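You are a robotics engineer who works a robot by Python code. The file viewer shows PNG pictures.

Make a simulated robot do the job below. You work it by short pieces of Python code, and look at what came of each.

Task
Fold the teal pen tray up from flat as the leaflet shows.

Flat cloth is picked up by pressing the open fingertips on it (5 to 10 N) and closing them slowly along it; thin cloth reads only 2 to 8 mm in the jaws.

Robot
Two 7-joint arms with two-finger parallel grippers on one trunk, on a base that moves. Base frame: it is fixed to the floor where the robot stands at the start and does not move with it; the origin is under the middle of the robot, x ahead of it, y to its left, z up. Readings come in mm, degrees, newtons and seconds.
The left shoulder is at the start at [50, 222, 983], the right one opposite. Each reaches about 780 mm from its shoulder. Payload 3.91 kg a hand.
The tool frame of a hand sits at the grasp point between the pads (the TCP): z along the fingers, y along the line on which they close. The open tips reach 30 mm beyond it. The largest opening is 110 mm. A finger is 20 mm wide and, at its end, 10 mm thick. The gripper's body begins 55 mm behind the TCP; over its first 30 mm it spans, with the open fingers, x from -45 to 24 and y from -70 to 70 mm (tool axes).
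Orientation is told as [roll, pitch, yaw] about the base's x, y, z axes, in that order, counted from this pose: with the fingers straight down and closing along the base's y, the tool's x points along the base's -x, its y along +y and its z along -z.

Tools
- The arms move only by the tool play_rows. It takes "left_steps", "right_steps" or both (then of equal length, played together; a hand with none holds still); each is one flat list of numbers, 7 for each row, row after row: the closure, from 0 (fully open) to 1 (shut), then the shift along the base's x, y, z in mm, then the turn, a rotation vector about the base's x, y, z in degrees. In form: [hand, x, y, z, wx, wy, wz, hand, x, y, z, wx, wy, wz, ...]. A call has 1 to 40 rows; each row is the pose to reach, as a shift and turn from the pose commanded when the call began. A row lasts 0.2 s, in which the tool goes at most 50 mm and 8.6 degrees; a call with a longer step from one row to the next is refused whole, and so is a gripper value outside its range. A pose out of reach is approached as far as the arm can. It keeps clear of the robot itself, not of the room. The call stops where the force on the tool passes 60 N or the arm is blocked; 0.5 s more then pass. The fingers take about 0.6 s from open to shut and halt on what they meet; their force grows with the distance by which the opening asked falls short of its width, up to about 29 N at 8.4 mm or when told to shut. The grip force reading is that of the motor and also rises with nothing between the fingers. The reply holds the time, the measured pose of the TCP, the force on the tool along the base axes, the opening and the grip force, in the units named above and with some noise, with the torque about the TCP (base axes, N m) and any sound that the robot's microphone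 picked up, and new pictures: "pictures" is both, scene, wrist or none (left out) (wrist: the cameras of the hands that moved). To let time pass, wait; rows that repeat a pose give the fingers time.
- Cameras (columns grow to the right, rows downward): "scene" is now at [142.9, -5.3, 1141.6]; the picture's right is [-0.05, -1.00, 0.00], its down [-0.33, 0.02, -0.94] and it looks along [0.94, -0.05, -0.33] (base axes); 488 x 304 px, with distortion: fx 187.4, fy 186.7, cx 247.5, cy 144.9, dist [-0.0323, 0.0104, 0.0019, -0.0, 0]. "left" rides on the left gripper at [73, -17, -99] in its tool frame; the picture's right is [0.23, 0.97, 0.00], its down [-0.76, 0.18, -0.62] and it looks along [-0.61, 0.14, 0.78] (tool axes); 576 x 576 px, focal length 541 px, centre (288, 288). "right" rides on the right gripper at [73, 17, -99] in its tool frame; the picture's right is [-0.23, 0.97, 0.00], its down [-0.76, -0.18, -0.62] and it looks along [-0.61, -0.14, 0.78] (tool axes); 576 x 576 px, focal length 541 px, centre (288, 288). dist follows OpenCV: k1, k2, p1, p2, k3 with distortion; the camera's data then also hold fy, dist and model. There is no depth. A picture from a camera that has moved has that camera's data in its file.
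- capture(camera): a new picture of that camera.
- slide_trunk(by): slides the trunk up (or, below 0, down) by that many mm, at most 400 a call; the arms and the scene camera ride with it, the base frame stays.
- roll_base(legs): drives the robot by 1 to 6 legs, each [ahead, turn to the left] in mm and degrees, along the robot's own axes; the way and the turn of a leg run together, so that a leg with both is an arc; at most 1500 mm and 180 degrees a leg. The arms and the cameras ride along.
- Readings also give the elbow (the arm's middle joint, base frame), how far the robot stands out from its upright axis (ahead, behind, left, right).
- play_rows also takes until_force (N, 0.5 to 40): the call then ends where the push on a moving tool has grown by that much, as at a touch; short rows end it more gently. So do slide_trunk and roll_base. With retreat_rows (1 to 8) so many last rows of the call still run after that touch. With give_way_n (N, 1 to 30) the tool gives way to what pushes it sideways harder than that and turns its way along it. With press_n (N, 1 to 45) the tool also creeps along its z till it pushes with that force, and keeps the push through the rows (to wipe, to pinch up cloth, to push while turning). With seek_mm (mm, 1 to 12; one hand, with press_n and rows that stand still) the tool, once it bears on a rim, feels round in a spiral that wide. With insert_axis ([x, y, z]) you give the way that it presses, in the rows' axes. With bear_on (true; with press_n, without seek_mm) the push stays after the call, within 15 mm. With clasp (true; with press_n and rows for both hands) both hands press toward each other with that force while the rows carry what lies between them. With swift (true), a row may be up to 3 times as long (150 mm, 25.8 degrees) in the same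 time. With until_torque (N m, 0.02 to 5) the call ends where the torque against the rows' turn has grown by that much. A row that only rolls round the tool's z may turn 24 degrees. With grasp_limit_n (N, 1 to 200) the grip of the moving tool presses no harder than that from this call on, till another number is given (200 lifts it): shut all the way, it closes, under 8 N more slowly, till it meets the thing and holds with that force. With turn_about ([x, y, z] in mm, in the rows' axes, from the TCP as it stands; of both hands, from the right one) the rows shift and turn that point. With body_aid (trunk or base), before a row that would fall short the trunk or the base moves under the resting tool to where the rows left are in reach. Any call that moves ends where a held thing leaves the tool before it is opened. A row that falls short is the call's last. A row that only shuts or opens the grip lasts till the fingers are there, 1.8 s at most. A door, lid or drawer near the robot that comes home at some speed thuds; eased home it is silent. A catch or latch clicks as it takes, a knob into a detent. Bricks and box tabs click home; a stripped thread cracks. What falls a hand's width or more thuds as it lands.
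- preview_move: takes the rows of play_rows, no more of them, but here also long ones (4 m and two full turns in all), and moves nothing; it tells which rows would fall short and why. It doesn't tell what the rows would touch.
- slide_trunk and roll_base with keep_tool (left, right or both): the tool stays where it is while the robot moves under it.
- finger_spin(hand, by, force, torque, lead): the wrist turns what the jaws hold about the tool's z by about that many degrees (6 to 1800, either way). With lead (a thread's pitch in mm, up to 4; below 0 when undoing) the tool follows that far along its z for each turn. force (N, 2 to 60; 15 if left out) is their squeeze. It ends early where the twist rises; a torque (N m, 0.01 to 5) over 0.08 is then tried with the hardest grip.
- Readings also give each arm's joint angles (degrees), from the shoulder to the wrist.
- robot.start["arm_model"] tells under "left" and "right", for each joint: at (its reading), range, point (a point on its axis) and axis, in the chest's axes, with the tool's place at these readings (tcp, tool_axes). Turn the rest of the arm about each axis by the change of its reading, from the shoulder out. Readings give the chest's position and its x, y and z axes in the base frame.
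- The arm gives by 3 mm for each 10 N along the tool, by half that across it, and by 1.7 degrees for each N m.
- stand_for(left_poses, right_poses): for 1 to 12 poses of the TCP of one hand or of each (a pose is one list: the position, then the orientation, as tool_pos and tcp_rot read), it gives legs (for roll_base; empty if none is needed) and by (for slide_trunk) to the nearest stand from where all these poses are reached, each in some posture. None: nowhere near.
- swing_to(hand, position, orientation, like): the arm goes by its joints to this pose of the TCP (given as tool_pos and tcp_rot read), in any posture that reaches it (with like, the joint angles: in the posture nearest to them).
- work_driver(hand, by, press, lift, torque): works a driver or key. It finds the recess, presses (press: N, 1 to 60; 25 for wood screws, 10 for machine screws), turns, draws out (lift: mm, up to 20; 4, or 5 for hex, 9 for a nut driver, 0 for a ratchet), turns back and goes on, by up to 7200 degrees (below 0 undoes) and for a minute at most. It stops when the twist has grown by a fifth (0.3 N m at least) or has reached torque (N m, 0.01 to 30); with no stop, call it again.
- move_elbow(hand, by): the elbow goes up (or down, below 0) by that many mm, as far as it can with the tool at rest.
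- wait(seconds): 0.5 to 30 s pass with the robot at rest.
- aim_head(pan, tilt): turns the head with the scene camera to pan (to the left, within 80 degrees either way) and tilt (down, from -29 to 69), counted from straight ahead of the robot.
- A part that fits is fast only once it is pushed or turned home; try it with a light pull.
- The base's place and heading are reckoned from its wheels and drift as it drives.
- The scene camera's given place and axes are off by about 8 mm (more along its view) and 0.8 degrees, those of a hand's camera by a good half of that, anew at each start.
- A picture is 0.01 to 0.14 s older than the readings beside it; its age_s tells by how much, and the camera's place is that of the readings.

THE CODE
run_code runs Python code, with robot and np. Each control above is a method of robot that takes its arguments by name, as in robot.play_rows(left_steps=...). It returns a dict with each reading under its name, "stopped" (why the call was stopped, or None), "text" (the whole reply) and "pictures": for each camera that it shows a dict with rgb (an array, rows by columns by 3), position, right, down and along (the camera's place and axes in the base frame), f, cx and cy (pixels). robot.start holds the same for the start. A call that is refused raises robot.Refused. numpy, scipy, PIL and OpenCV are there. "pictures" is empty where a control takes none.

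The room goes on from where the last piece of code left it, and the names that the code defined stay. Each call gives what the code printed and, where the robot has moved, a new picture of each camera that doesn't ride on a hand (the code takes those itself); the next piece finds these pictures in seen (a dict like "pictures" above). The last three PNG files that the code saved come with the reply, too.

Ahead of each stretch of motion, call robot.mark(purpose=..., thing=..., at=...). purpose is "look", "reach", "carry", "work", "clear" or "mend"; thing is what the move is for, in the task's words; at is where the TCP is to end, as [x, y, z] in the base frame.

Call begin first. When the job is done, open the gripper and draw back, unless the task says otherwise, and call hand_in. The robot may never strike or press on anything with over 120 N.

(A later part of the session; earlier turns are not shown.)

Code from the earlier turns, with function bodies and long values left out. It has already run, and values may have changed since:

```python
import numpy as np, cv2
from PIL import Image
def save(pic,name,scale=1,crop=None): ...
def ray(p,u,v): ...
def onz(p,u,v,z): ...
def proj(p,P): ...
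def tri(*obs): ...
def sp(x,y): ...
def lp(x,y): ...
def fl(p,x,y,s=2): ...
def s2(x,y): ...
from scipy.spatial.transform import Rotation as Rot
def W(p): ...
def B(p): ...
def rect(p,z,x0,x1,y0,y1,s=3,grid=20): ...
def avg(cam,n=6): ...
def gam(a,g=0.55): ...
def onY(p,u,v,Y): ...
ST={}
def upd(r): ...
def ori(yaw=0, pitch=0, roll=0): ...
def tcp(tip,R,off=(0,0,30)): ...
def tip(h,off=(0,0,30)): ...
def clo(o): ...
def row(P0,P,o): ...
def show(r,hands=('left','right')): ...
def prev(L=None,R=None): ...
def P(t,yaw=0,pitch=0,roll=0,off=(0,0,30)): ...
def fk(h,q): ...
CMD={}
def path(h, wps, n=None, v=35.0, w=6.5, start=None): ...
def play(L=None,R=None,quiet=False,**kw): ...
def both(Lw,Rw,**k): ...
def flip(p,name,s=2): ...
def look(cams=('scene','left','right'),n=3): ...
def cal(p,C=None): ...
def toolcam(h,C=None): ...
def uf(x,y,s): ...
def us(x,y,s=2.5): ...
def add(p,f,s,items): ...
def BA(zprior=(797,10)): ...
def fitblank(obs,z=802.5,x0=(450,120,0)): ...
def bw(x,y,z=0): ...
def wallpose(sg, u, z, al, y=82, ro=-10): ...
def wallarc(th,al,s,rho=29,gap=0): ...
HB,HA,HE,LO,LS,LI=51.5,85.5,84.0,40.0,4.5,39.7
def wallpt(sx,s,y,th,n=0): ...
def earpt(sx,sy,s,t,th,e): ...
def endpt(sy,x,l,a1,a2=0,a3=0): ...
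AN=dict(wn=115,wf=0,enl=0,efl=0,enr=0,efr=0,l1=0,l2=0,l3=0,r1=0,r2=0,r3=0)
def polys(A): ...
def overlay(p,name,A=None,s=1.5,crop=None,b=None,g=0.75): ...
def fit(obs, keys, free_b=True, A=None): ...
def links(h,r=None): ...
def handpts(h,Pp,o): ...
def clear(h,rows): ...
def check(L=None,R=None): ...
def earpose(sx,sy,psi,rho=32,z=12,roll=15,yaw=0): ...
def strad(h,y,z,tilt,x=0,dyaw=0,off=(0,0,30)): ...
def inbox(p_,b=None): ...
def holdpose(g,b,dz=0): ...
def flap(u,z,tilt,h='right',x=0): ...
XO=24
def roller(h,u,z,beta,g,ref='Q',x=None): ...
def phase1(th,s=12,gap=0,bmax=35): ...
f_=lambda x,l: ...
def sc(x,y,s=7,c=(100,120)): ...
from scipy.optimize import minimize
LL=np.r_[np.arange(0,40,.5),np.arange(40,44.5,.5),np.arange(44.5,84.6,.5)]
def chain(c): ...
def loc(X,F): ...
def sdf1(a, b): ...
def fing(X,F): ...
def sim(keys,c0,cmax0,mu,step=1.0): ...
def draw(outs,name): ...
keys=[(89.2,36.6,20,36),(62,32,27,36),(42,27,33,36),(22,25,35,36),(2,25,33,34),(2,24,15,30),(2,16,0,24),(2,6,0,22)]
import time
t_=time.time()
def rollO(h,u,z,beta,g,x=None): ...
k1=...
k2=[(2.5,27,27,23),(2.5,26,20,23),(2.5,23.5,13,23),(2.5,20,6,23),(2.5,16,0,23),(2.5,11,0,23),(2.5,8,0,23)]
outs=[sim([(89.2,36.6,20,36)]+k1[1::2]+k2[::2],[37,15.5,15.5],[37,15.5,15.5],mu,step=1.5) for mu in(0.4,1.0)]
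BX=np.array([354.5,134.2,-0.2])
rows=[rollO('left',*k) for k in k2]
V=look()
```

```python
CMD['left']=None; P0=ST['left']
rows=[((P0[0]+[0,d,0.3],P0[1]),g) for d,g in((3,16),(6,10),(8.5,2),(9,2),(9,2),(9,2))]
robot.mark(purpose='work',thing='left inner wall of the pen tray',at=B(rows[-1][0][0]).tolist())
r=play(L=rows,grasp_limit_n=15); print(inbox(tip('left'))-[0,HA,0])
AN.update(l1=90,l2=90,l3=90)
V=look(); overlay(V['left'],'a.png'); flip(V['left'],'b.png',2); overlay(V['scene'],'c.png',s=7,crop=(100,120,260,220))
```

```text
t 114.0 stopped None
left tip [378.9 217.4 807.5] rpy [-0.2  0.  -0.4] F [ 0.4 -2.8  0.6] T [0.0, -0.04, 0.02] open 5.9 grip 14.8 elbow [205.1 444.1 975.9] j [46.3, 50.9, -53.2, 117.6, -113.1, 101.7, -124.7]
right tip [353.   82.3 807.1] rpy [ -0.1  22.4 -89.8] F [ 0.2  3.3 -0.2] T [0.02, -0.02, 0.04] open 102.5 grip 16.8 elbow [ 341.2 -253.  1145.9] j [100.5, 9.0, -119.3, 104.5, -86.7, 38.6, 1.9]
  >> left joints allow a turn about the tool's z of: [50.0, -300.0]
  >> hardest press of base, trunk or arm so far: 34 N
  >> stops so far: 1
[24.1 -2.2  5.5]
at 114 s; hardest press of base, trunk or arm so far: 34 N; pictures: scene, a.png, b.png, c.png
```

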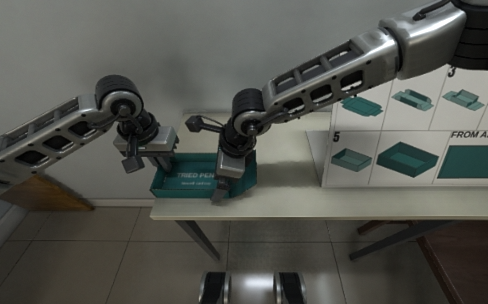

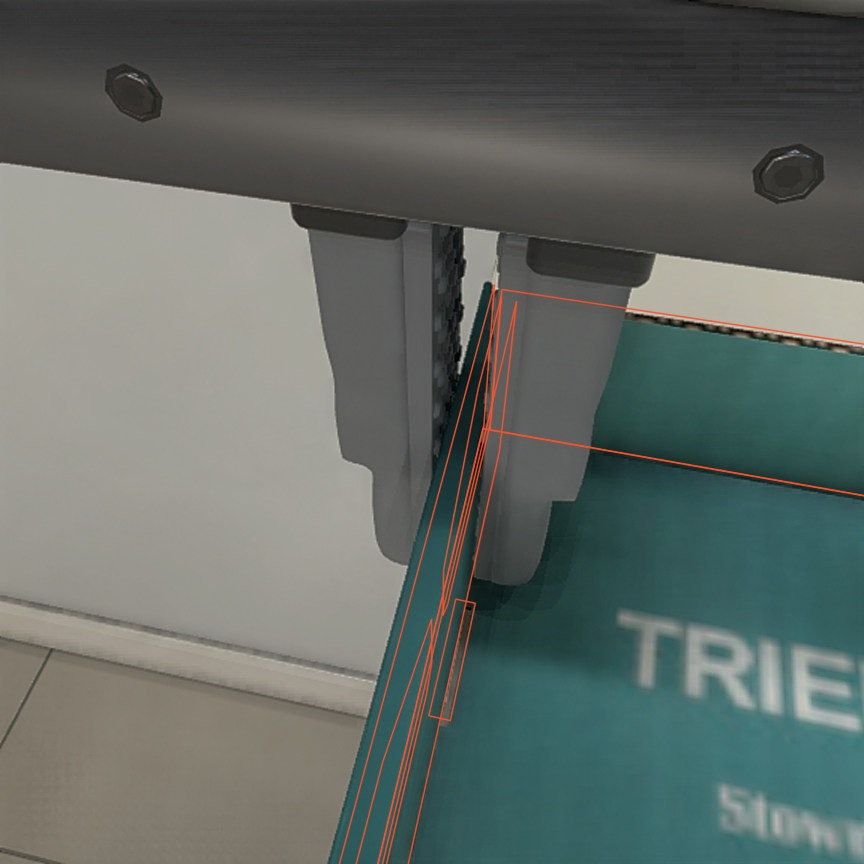

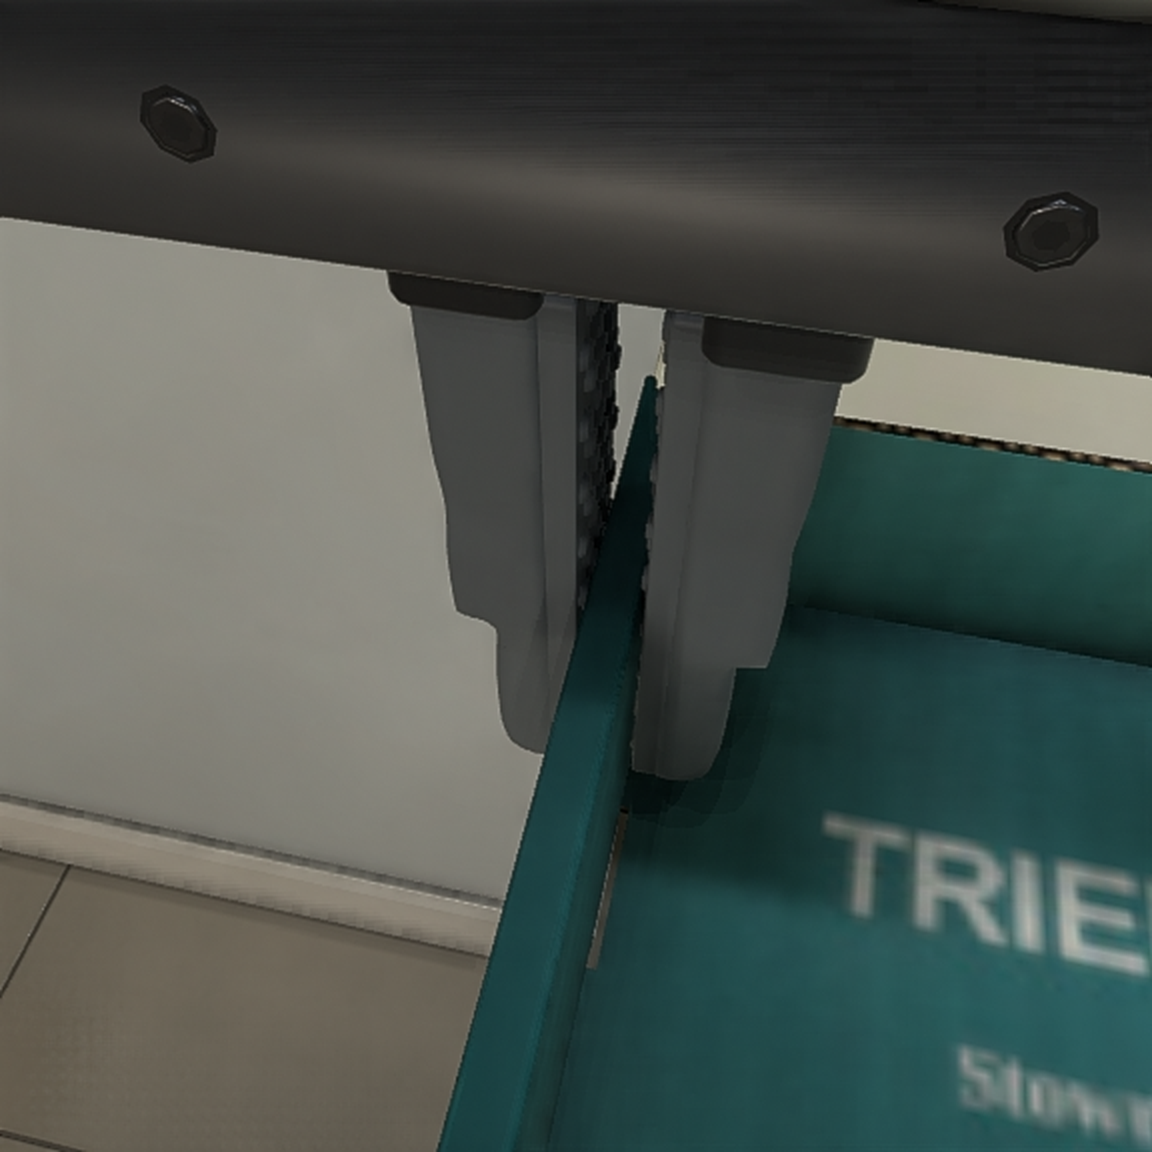

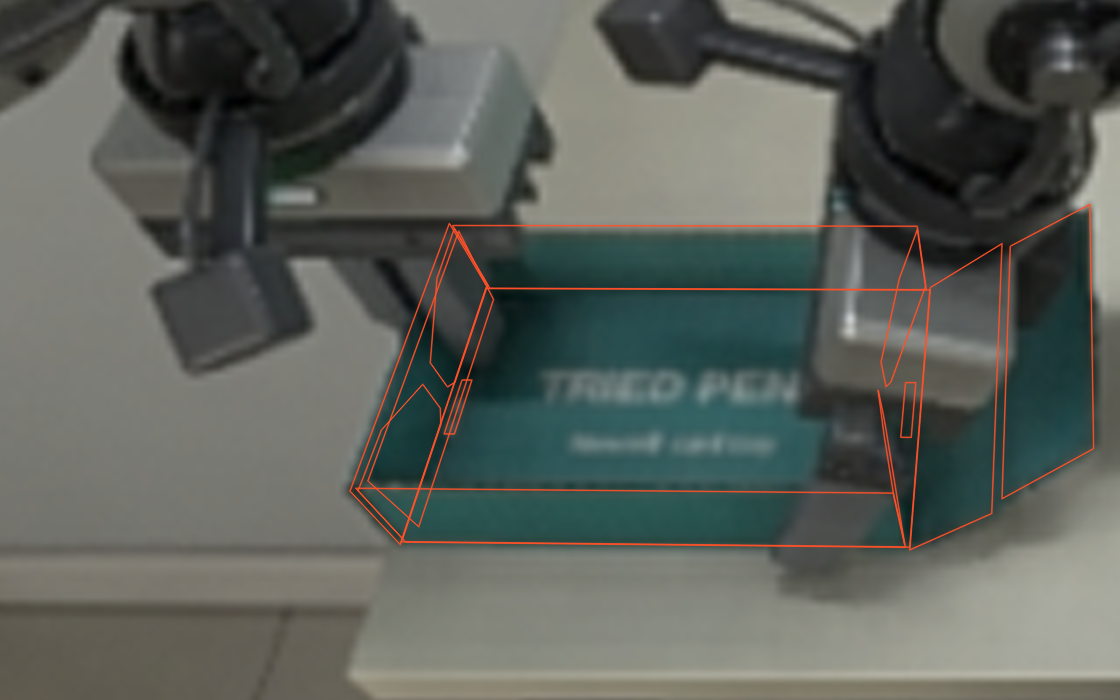

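```python
print(r['text'])
p=avg('left',8); Image.fromarray(gam(p['rgb'][::-1,::-1][370:530,240:360],0.6)).resize((840,1120),Image.BICUBIC).save('a.png')
```

```text
time: 114.0
left_tool_pos: [684.2, 53.3, 837.5]
left_tcp_rot: [-0.2, 0.0, 8.8]
left_wrist_force: [0.8, -2.7, 0.6]
left_mean force: [0.45, -2.92, 0.13]
left_wrist_torque: [0.01, -0.04, 0.02]
left_opening: 5.9
left_gripper_force: 14.8
left_joint angles: [46.3, 50.9, -53.2, 117.6, -113.1, 101.7, -124.7]
left_elbow: [476.5, 249.2, 975.9]
right_tool_pos: [682.2, -95.6, 834.8]
right_tcp_rot: [-0.1, 22.4, -80.6]
right_wrist_force: [-0.3, 3.3, -0.2]
right_mean force: [-0.58, 2.98, -0.03]
right_wrist_torque: [0.02, -0.02, 0.04]
right_opening: 102.5
right_gripper_force: 16.8
right_joint angles: [100.5, 9.0, -119.3, 104.5, -86.7, 38.6, 1.9]
right_elbow: [722.3, -417.2, 1145.9]
left joints allow a turn about the tool's z of: [50.0, -300.0]
trunk travel left (down, up): [-348.0, 134.0]
robot x, y, heading: [342.2, -218.7, 9.4]
stands out: [426.0, 293.0, 514.0, 313.0]
chest position: [343.6, -222.6, 1106.3]
chest axes: [[0.9876, 0.1568, 0.0], [-0.1568, 0.9876, 0.0], [0.0, 0.0, 1.0]]
head pan, tilt: [-0.1, 50.0]
hardest press of base, trunk or arm so far: 34 N
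stops so far: 1
at 114 s; hardest press of base, trunk or arm so far: 34 N; pictures: a.png
```

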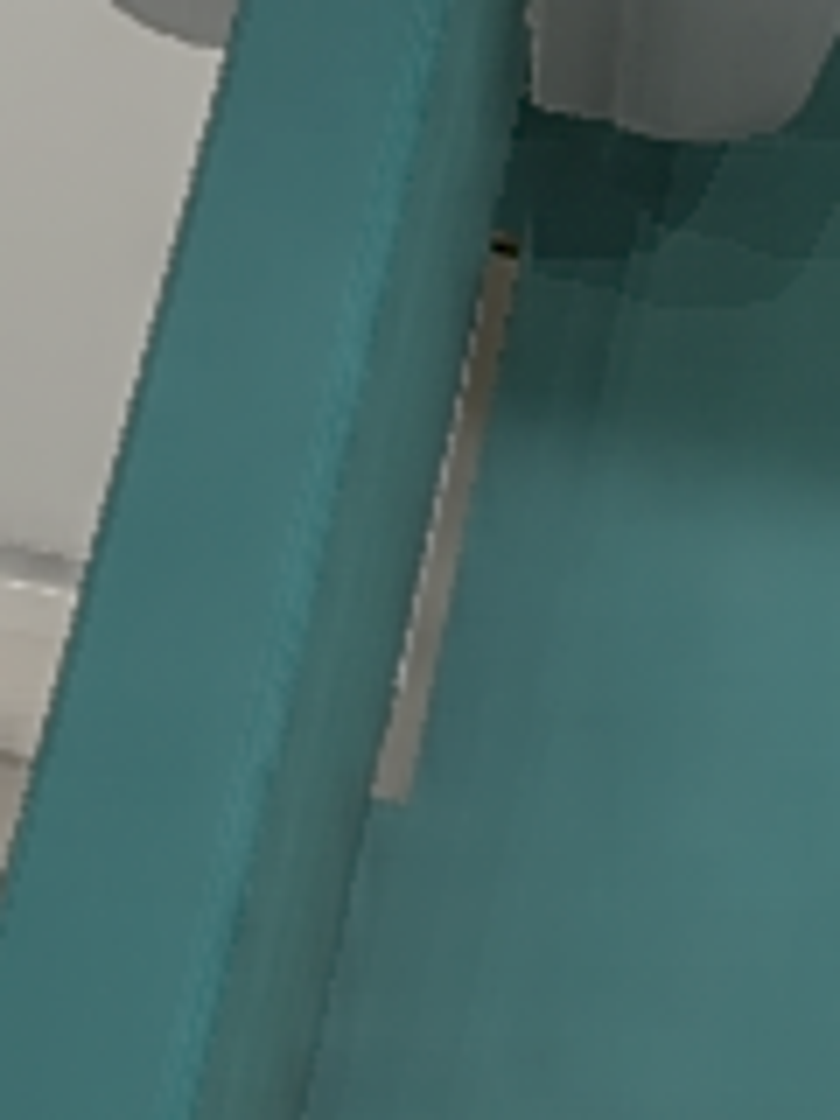

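```python
P0=CMD['left']
rows=[((P0[0]+[0,-1,-d],P0[1]),2) for d in(2,4,6,8,10)]
robot.mark(purpose='work',thing='left tab into its slot',at=B(P0[0]-[0,0,3]).tolist())
r=play(L=rows,until_force=25); print(inbox(tip('left'))-[0,HA,0])
p=avg('left',6); Image.fromarray(gam(p['rgb'][::-1,::-1][370:530,240:360],0.6)).resize((840,1120),Image.BICUBIC).save('a.png')
```

```text
t 115.2 stopped None
left tip [378.7 216.4 807. ] rpy [-0.2 -0.3 -0.5] F [-2.3 -0.5 18.3] T [-0.07, 0.0, -0.05] open 5.9 grip 15.5 elbow [205.1 444.1 975.9] j [46.3, 50.8, -53.4, 117.3, -113.4, 101.3, -124.9]
right tip [352.9  81.5 807. ] rpy [  0.   22.3 -89.9] F [ 1.3  3.5 -0.1] T [-0.05, -0.02, -0.01] open 102.5 grip 17.0 elbow [ 342.9 -252.9 1148. ] j [100.6, 8.9, -119.4, 104.4, -86.9, 38.6, 2.1]
  >> left joints allow a turn about the tool's z of: [50.0, -300.0]
  >> hardest press of base, trunk or arm so far: 34 N
  >> stops so far: 1
[23.9 -3.3  5. ]
at 115 s; hardest press of base, trunk or arm so far: 34 N; pictures: scene, a.png
```

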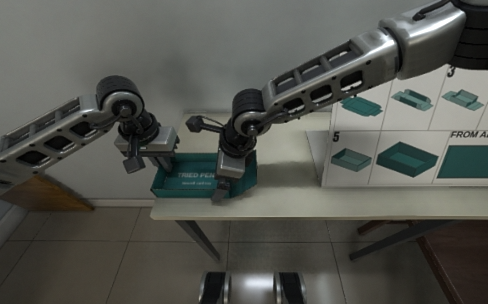

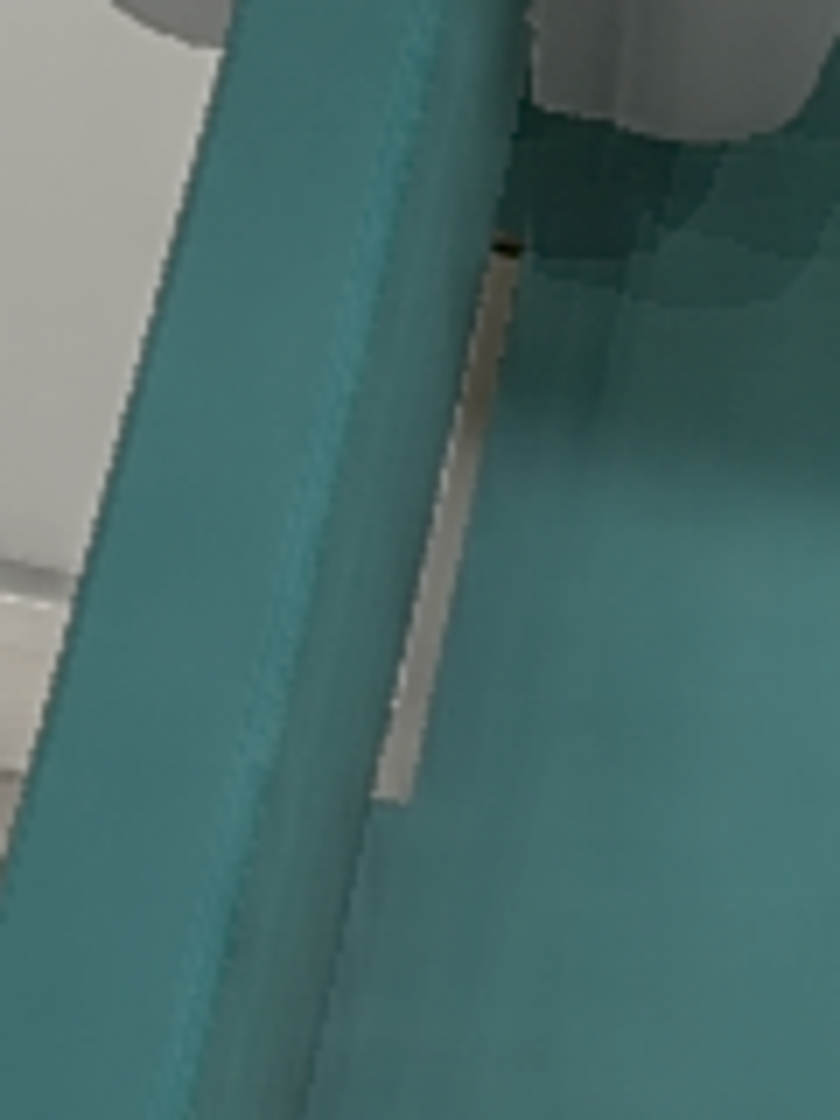

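```python
p=avg('left',16); p['cam']='left'
f=p['rgb'][::-1,::-1].astype(float)
def zp(x,y): return uf(240+x/7,370+y/7,1)
pc=cal(p)
for n,(x,y) in dict(slot_far=(510,237),slot_far_bottom=(510,257),slot_near=(405,803)).items(): print(n,inbox(W(onz(pc,*zp(x,y),802.8))))
for z in(806,804,802,800):
    print(z,[inbox(W(onz(pc,*zp(x,y),z))) for x,y in((470,338),(396,706))])
im=np.clip((f[395:500,280:325]-20)*2.2,0,255).astype(np.uint8)
Image.fromarray(im).resize((45*12,105*12),Image.BICUBIC).save('a.png')
s=avg('scene',16); Image.fromarray(gam(s['rgb'][155:202,145:200],0.55)).resize((55*18,47*18),Image.BICUBIC).save('b.png')
```

```text
slot_far [11.3 77.6  0.8]
slot_far_bottom [10.4 77.4  0.8]
slot_near [-11.   77.    0.8]
806 [array([ 5.3, 78. ,  4. ]), array([-8.8, 77.8,  4. ])]
804 [array([ 6.2, 78.2,  2. ]), array([-8.1, 77.9,  2. ])]
802 [array([ 7.1, 78.3, -0. ]), array([-7.4, 78. , -0. ])]
800 [array([ 8.1, 78.4, -2. ]), array([-6.7, 78.2, -2. ])]
at 115 s; hardest press of base, trunk or arm so far: 34 N; pictures: a.png, b.png
```

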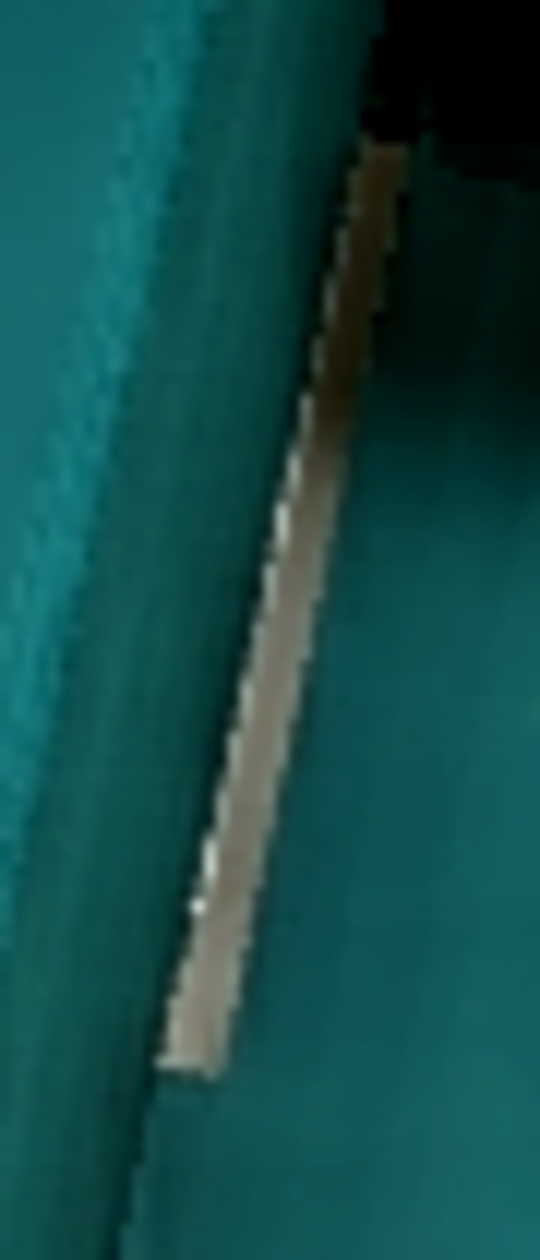

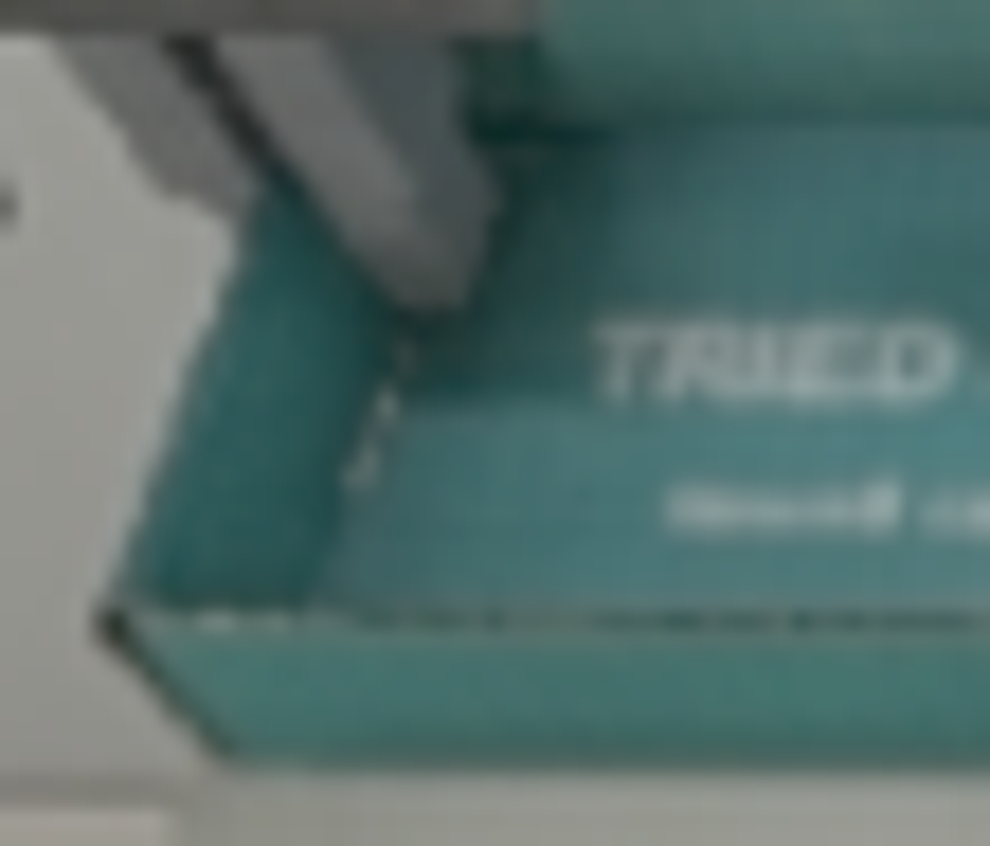

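```python
P0=CMD['left']
rows=[((P0[0]+[0,0,-d],P0[1]),2) for d in(2,4,6,8,10)]
r=play(L=rows,until_force=22); print(inbox(tip('left'))-[0,HA,0])
p=avg('left',8); Image.fromarray(gam(p['rgb'][::-1,::-1][370:530,240:360],0.6)).resize((840,1120),Image.BICUBIC).save('a.png')
```

```text
t 116.4 stopped None
left tip [380.  216.3 802.1] rpy [-0.3 -0.7 -0.5] F [-3.1  0.1 27.9] T [-0.03, 0.11, -0.05] open 5.9 grip 15.1 elbow [204.  443.1 973.5] j [45.7, 50.9, -53.7, 117.0, -114.2, 100.2, -125.2]
right tip [352.9  81.4 807.4] rpy [  0.   22.3 -90. ] F [1.7 3.3 0.4] T [-0.02, -0.04, -0.02] open 102.5 grip 17.1 elbow [ 342.9 -252.9 1148. ] j [100.5, 8.9, -119.4, 104.4, -86.9, 38.6, 2.1]
  >> left joints allow a turn about the tool's z of: [50.0, -300.0]
  >> hardest press of base, trunk or arm so far: 34 N
  >> stops so far: 1
[25.2 -3.3  0.1]
at 116 s; hardest press of base, trunk or arm so far: 34 N; pictures: scene, a.png
```

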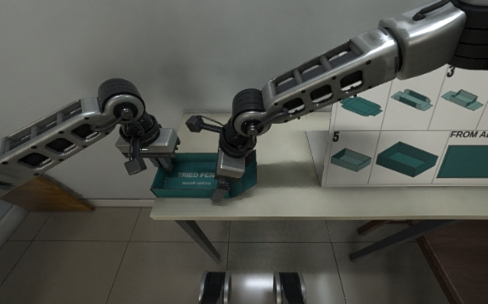

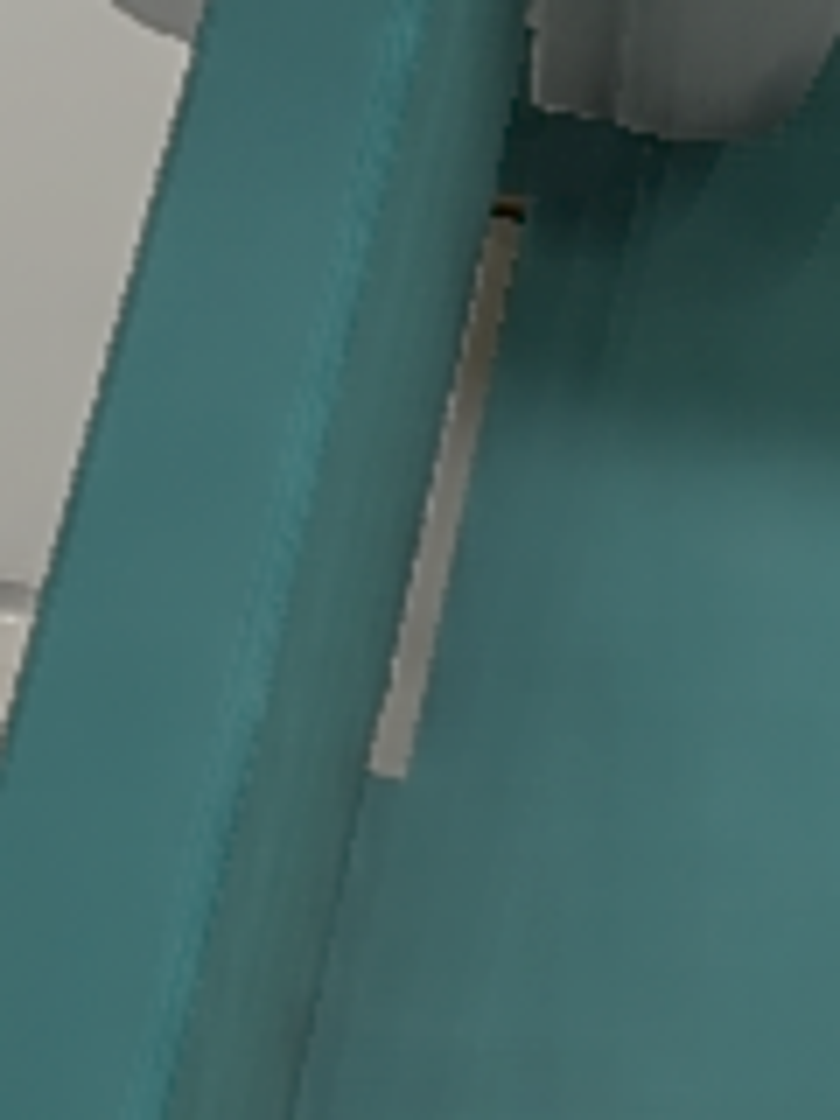

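```python
p=avg('left',24); p['cam']='left'; pc=cal(p)
f=p['rgb'][::-1,::-1].astype(float)
im=np.clip(gam(f[390:490,280:325],0.6).astype(float)*1.8-90,0,255).astype(np.uint8)
Image.fromarray(im).resize((45*12,100*12),Image.BICUBIC).save('a.png')
flip(dict(rgb=gam(p['rgb'],0.6)),'b.png',2)
s=avg('scene',24); s['cam']='scene'; Image.fromarray(gam(s['rgb'][150:202,145:200],0.55)).resize((55*18,52*18),Image.BICUBIC).save('c.png')
print(r.keys())
```

```text
dict_keys(['stopped', 'text', 'time', 'left_tool_pos', 'left_tcp_rot', 'left_wrist_force', 'left_wrist_torque', 'left_opening', 'left_gripper_force', 'left_joint angles', 'left_elbow', 'right_tool_pos', 'right_tcp_rot', 'right_wrist_force', 'right_wrist_torque', 'right_opening', 'right_gripper_force', 'right_joint angles', 'right_elbow', "left joints allow a turn about the tool's z of", 'trunk travel left (down, up)', 'robot x, y, heading', 'stands out', 'chest position', 'chest axes', 'head pan, tilt', 'hardest press of base, trunk or arm so far', 'stops so far', 'pictures'])
at 116 s; hardest press of base, trunk or arm so far: 34 N; pictures: a.png, b.png, c.png
```

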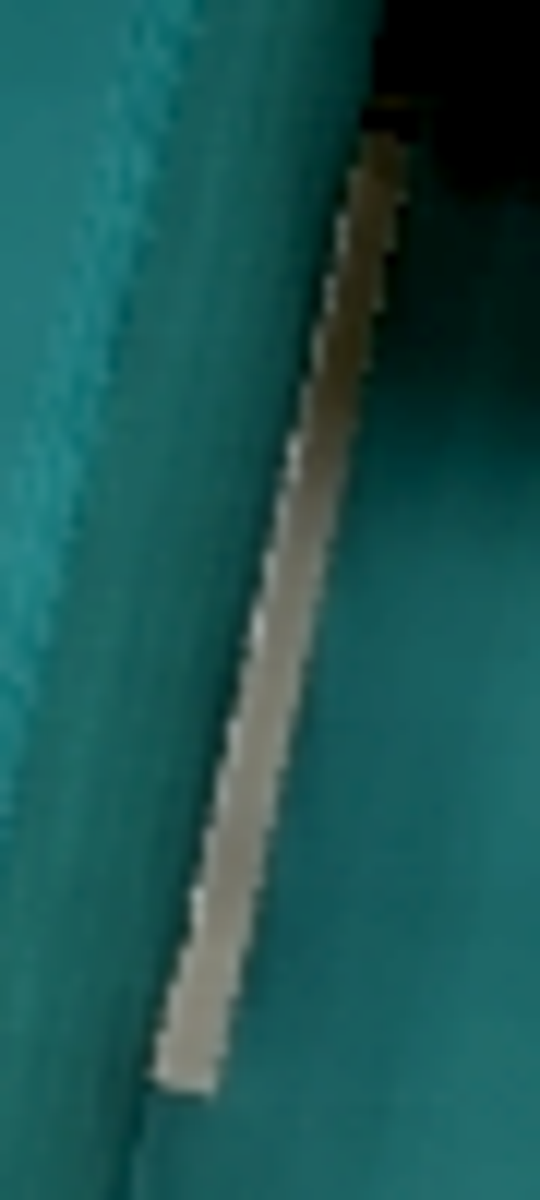

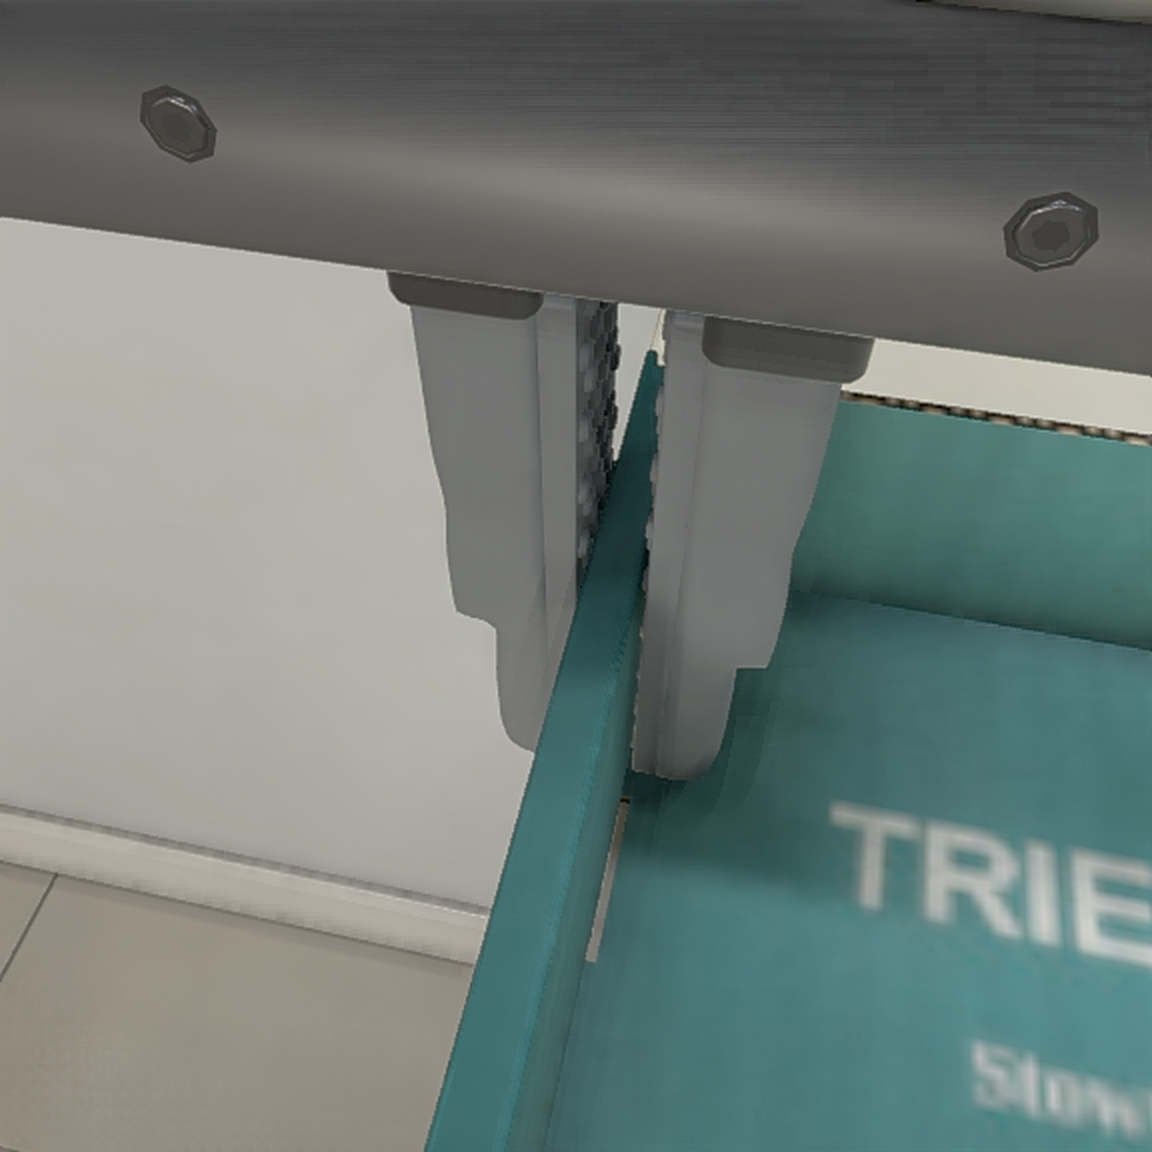

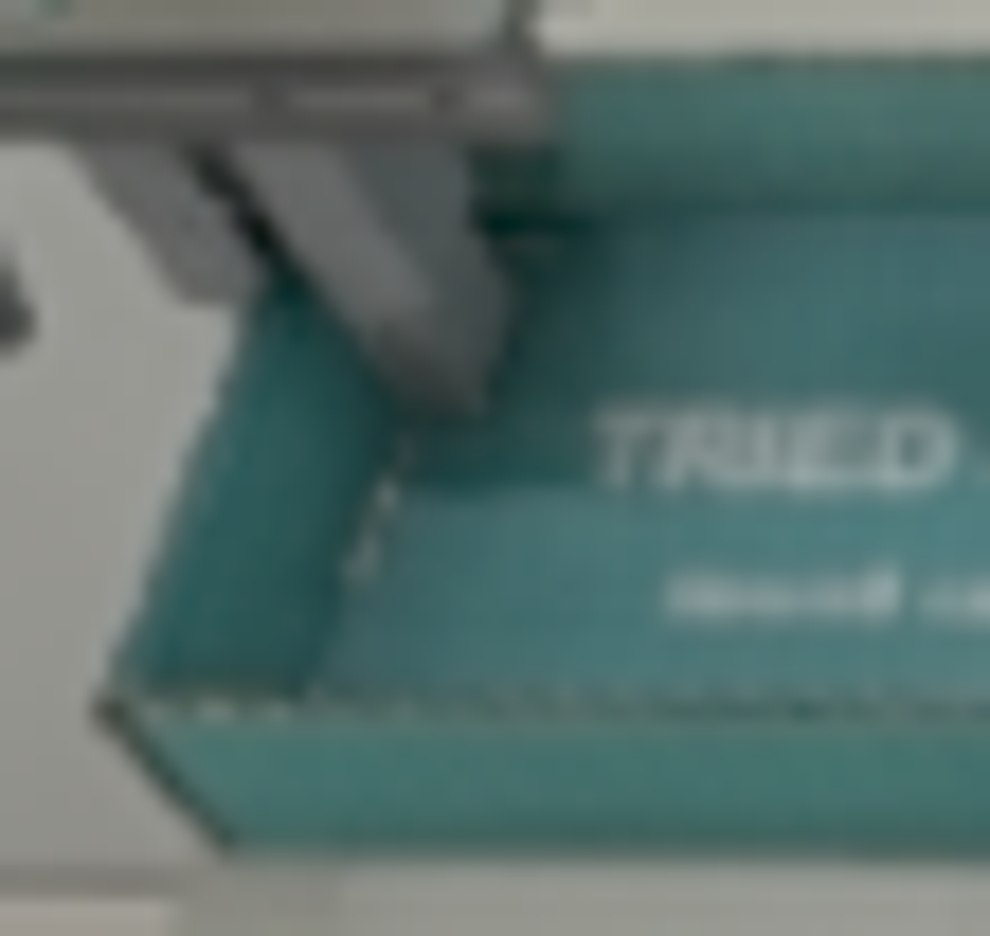

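```python
P0=CMD['left']
rows=[((P0[0]+[0,0,d],P0[1]),g) for d,g in((5,2),(10,2),(14,2),(14.5,8),(15,8),(15,8))]
r=play(L=rows); print(inbox(tip('left'))-[0,HA,0])
def tabview(n=12):
    p=avg('left',n); p['cam']='left'; f=p['rgb'][::-1,::-1].astype(float)
    im=np.clip(gam(f[385:495,270:335],0.6).astype(float)*1.8-90,0,255).astype(np.uint8)
    Image.fromarray(im).resize((65*11,110*11),Image.BICUBIC).save('a.png'); flip(dict(rgb=gam(p['rgb'],0.6)),'b.png',2); return p
p=tabview()
```

```text
t 117.9 stopped None
left tip [378.4 216.8 804.2] rpy [-0.5  0.  -0.4] F [ 0.4 -0.2 -0.1] T [-0.01, -0.02, -0.02] open 10.8 grip 0.3 elbow [204.  443.1 973.5] j [46.0, 50.9, -53.7, 117.2, -113.4, 100.8, -124.8]
right tip [353.1  81.3 807.5] rpy [ -0.1  22.4 -89.9] F [-1.   0.2 -0.3] T [0.07, 0.03, 0.04] open 102.5 grip 16.4 elbow [ 340.8 -254.3 1149.2] j [100.6, 9.1, -119.3, 104.6, -86.8, 38.6, 1.9]
  >> left joints allow a turn about the tool's z of: [50.0, -300.0]
  >> hardest press of base, trunk or arm so far: 34 N
  >> stops so far: 1
[23.6 -2.8  2.2]
at 118 s; hardest press of base, trunk or arm so far: 34 N; pictures: scene, a.png, b.png
```

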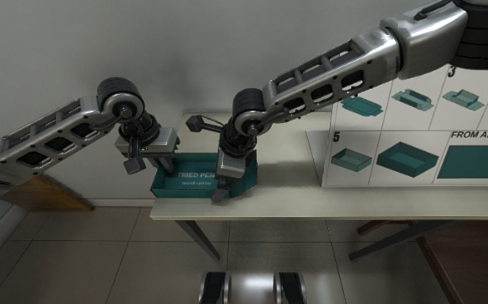

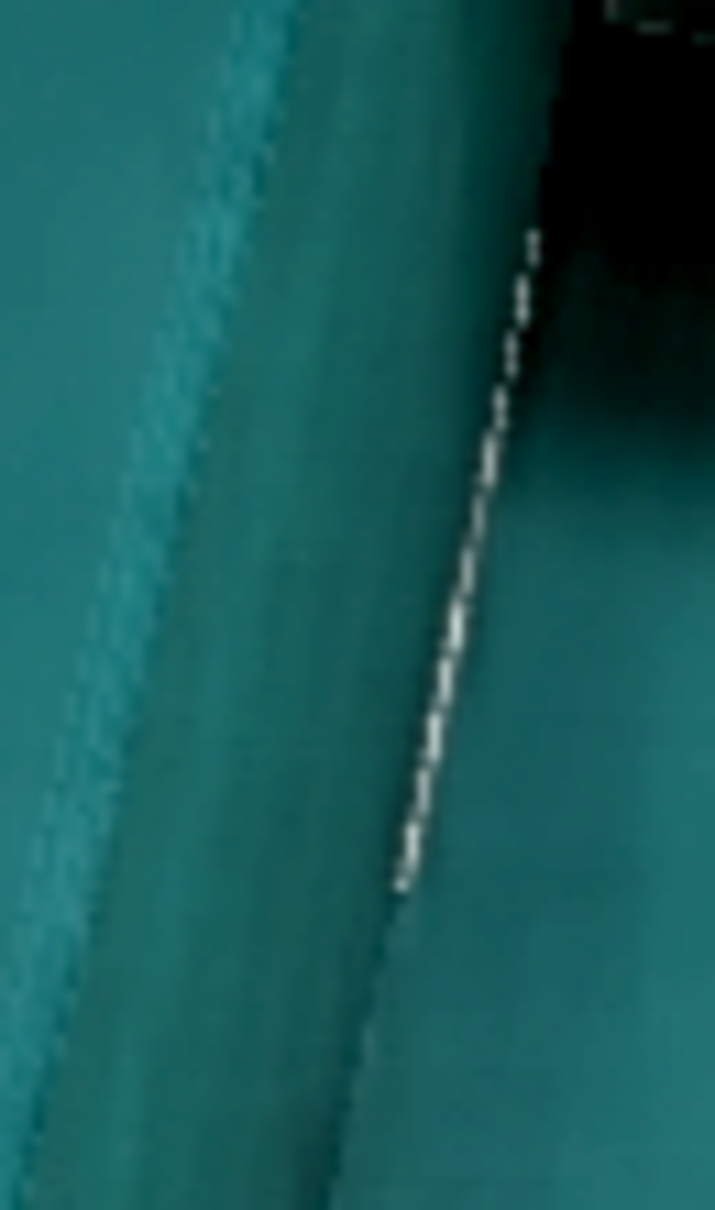

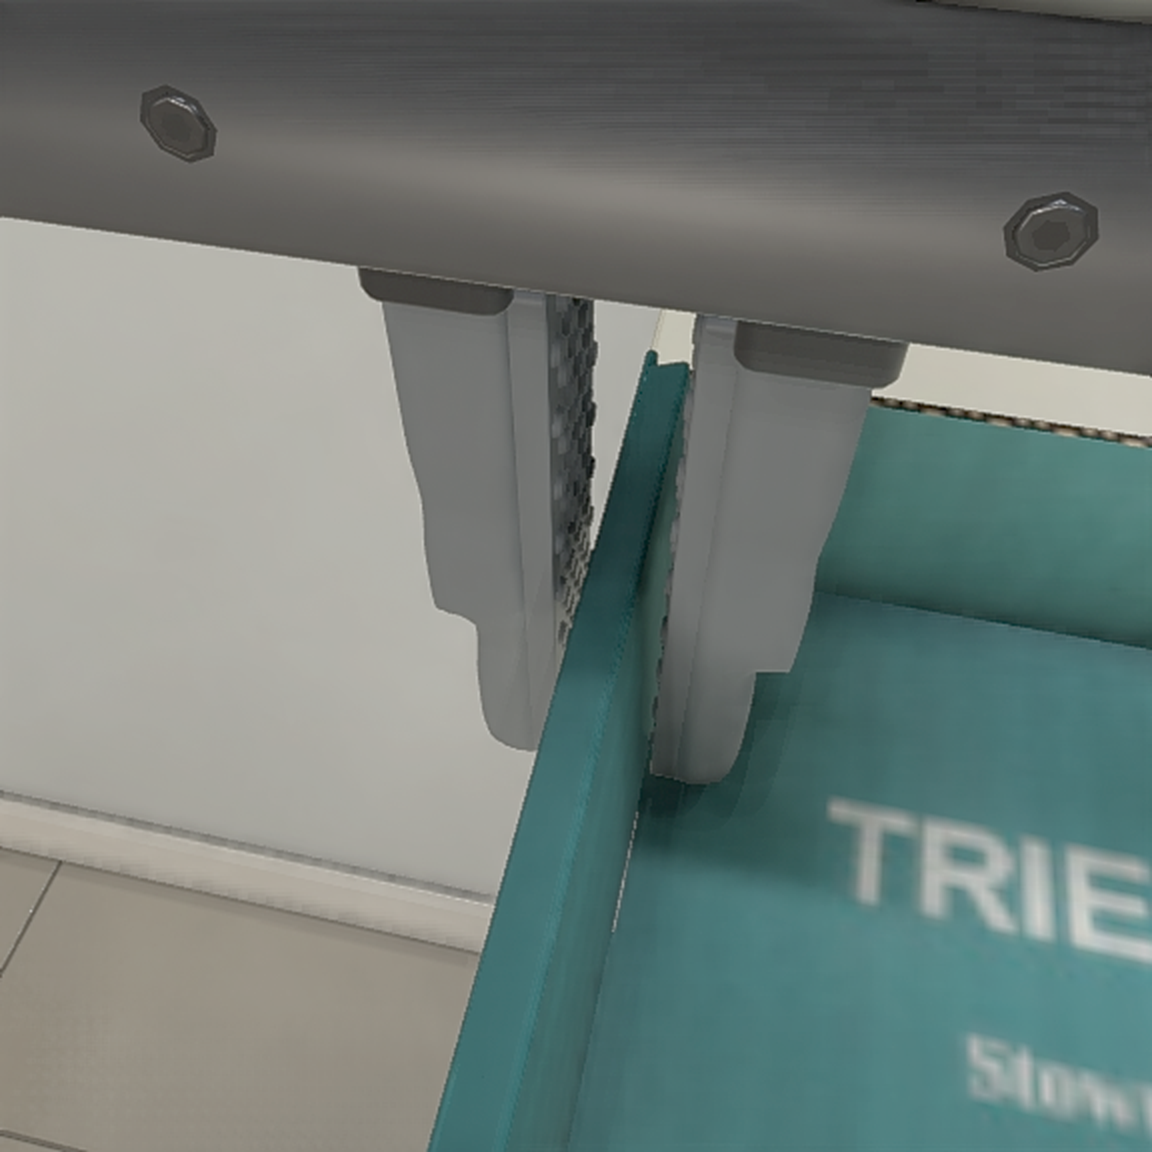

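```python
pA=pc; pB=cal(p)
def rect2(q,z=803): return rect(q,z,325,385,170,225,s=14,grid=0)
A=rect2(pA); Bq=rect2(pB)
ga=cv2.cvtColor(A,cv2.COLOR_RGB2GRAY).astype(np.float32); gb=cv2.cvtColor(Bq,cv2.COLOR_RGB2GRAY).astype(np.float32)
tpl=ga[280:720,480:740]; m=cv2.matchTemplate(gb,tpl,cv2.TM_CCOEFF_NORMED); y,x=np.unravel_index(m.argmax(),m.shape); print('shift px',x-480,y-280,m.max())
Bq=np.roll(Bq,(280-y,480-x),(0,1))
Image.fromarray(gam(np.hstack([A,Bq]),0.55)).save('a.png')
print(W(pA['position']),W(pB['position']))
r=upd(robot.wait(seconds=0.5)); show(r,('left',))
```

```text
shift px 11 -14 0.9973218
[298.1 205.6 932.3] [299.1 205.  934.6]
t 118.4 stopped None
left tip [378.2 217.3 804.2] rpy [-0.2 -0.  -0.3] F [ 1.  -1.7  0.2] T [0.02, 0.01, -0.02] open 9.2 grip 0.0 elbow [204.2 441.4 976.3] j [46.2, 50.8, -53.8, 117.2, -113.5, 101.1, -124.7]
  >> hardest press of base, trunk or arm so far: 34 N
  >> stops so far: 1
at 119 s; hardest press of base, trunk or arm so far: 34 N; pictures: scene, a.png
```

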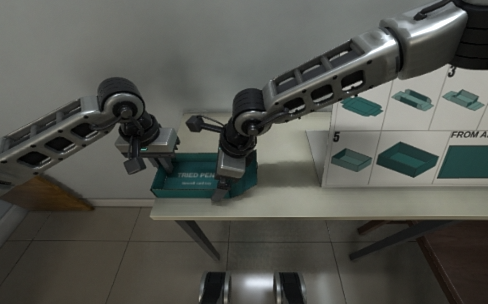

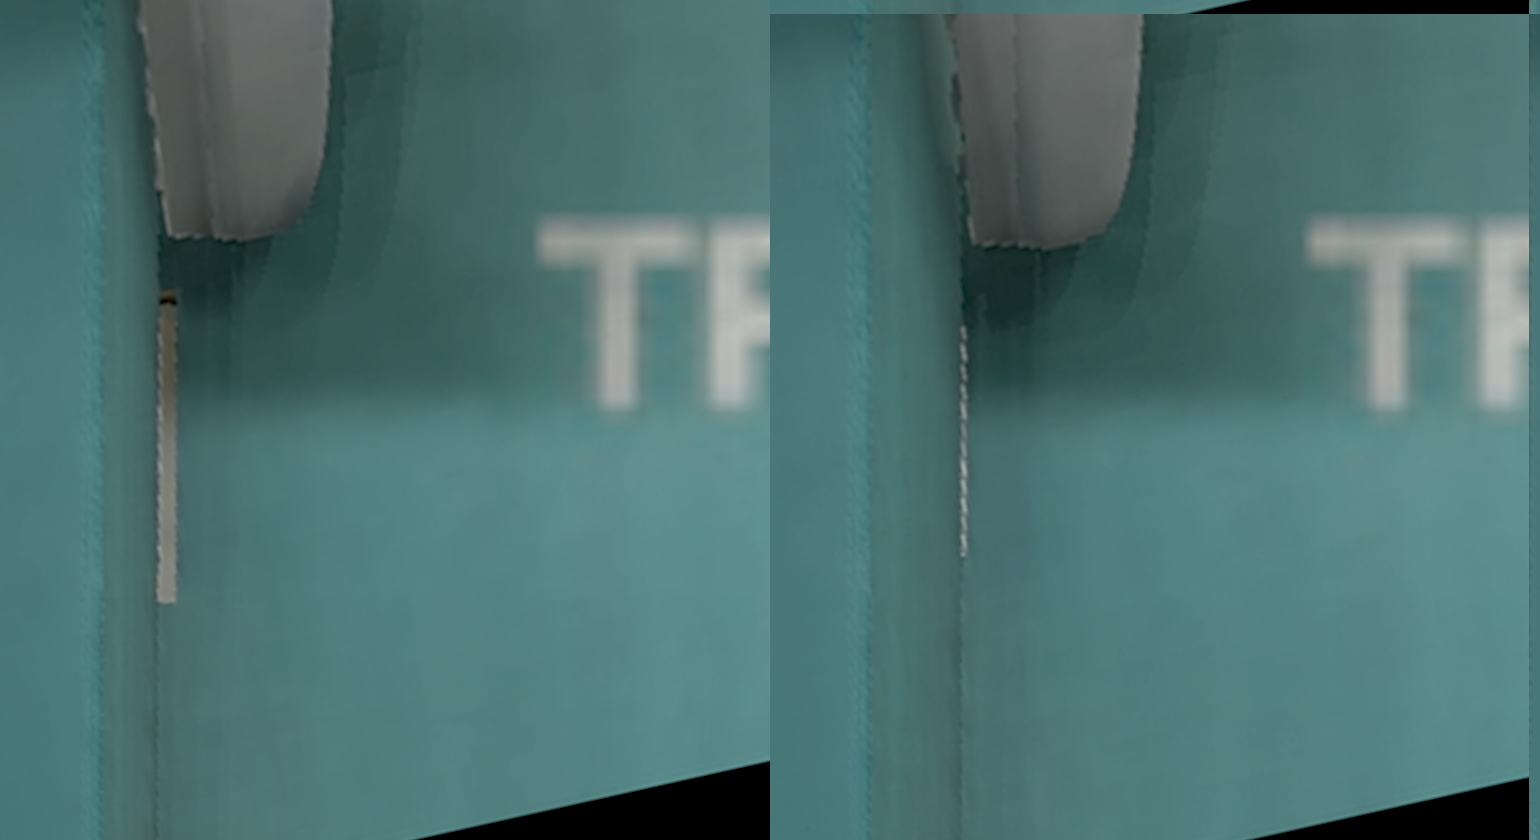

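```python
from scipy.spatial import cKDTree
def boxpts(x,y,z,s=7):
    g=[np.linspace(a,b,max(2,int((b-a)/s)+1)) for a,b in(x,y,z)]; X=np.stack(np.meshgrid(*g,indexing='ij'),-1).reshape(-1,3)
    m=np.zeros(len(X),bool)
    for i,(a,b) in enumerate((x,y,z)): m|=(X[:,i]==a)|(X[:,i]==b)
    return X[m]
def cyl(a,b,r,s=10):
    a=np.array(a,float);b=np.array(b,float);d=b-a;Ln=np.linalg.norm(d);d/=Ln;e=np.cross(d,[.3,.5,.8]);e/=np.linalg.norm(e);f=np.cross(d,e)
    return np.array([a+d*t+r*(np.cos(q)*e+np.sin(q)*f) for t in np.linspace(0,Ln,int(Ln/s)+2) for q in np.linspace(0,6.28,int(6.28*r/s)+4)])
sph=np.array([[np.cos(a)*np.cos(b),np.sin(a)*np.cos(b),np.sin(b)] for a in np.linspace(0,6.28,24) for b in np.linspace(-1.5,1.5,12)])
def model(h,g):
    cy=18 if h=='right' else -18
    return np.vstack([boxpts((-11,11),(-g/2-14,g/2+14),(-55,30),5),boxpts((-45,24),(-max(58,g/2+16),max(58,g/2+16)),(-100,-55)),sph*25+[80,cy,-108],cyl((30,0,-135),(75,cy,-115),10),cyl((0,0,-100),(0,0,-165),37),sph*48+[0,0,-190]])
def gap(PL,gl_,PR,gr_):
    a=PL[0]+model('left',gl_)@PL[1].T; b=PR[0]+model('right',gr_)@PR[1].T
    return cKDTree(a).query(b)[0].min()
BX=np.array([354.0,132.3,-0.2])
def gen(h,x,y,z,yaw,pitch,roll,off=(0,0,30)): return P(bw(x,y,z),yaw=yaw+BX[2],pitch=pitch,roll=roll,off=off)
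for pl,xl in((-20,22),(-30,16),(-35,12)):
    PL=gen('left',xl,HA-1,8,0,pl,0)
    for yw,pr,rr in((0,15,25),(0,25,25),(0,25,35),(0,10,40),(-90,15,35),(-90,25,35),(-90,20,45),(-90,0,50),(-45,20,35)):
        PR=gen('right',-30,HA-5,43,yw,pr,rr)
        q=prev(L=[(PL,6)]*2,R=[(gen('right',-30,10,70,(yw-90)/2,pr/2,rr),0),(PR,0)])['text']
        print(pl,(yw,pr,rr),'gap %.0f'%gap(PL,7,PR,0),q[:150])
```

```text
-20 (0, 15, 25) gap 2 every row is in reach
-20 (0, 25, 25) gap 2 every row is in reach
-20 (0, 25, 35) gap 2 every row is in reach
-20 (0, 10, 40) gap 1 every row is in reach
-20 (-90, 15, 35) gap 7 every row is in reach
-20 (-90, 25, 35) gap 12 every row is in reach
-20 (-90, 20, 45) gap 18 every row is in reach
-20 (-90, 0, 50) gap 0 every row is in reach
-20 (-45, 20, 35) gap 2 every row is in reach
-30 (0, 15, 25) gap 5 every row is in reach
-30 (0, 25, 25) gap 22 every row is in reach
-30 (0, 25, 35) gap 19 every row is in reach
-30 (0, 10, 40) gap 2 every row is in reach
-30 (-90, 15, 35) gap 15 every row is in reach
-30 (-90, 25, 35) gap 22 every row is in reach
-30 (-90, 20, 45) gap 33 every row is in reach
-30 (-90, 0, 50) gap 6 every row is in reach
-30 (-45, 20, 35) gap 17 every row is in reach
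-35 (0, 15, 25) gap 15 every row is in reach
-35 (0, 25, 25) gap 30 every row is in reach
-35 (0, 25, 35) gap 28 every row is in reach
-35 (0, 10, 40) gap 5 every row is in reach
-35 (-90, 15, 35) gap 18 every row is in reach
-35 (-90, 25, 35) gap 29 every row is in reach
-35 (-90, 20, 45) gap 30 every row is in reach
-35 (-90, 0, 50) gap 11 every row is in reach
-35 (-45, 20, 35) gap 23 every row is in reach
at 119 s; hardest press of base, trunk or arm so far: 34 N; pictures: scene
```

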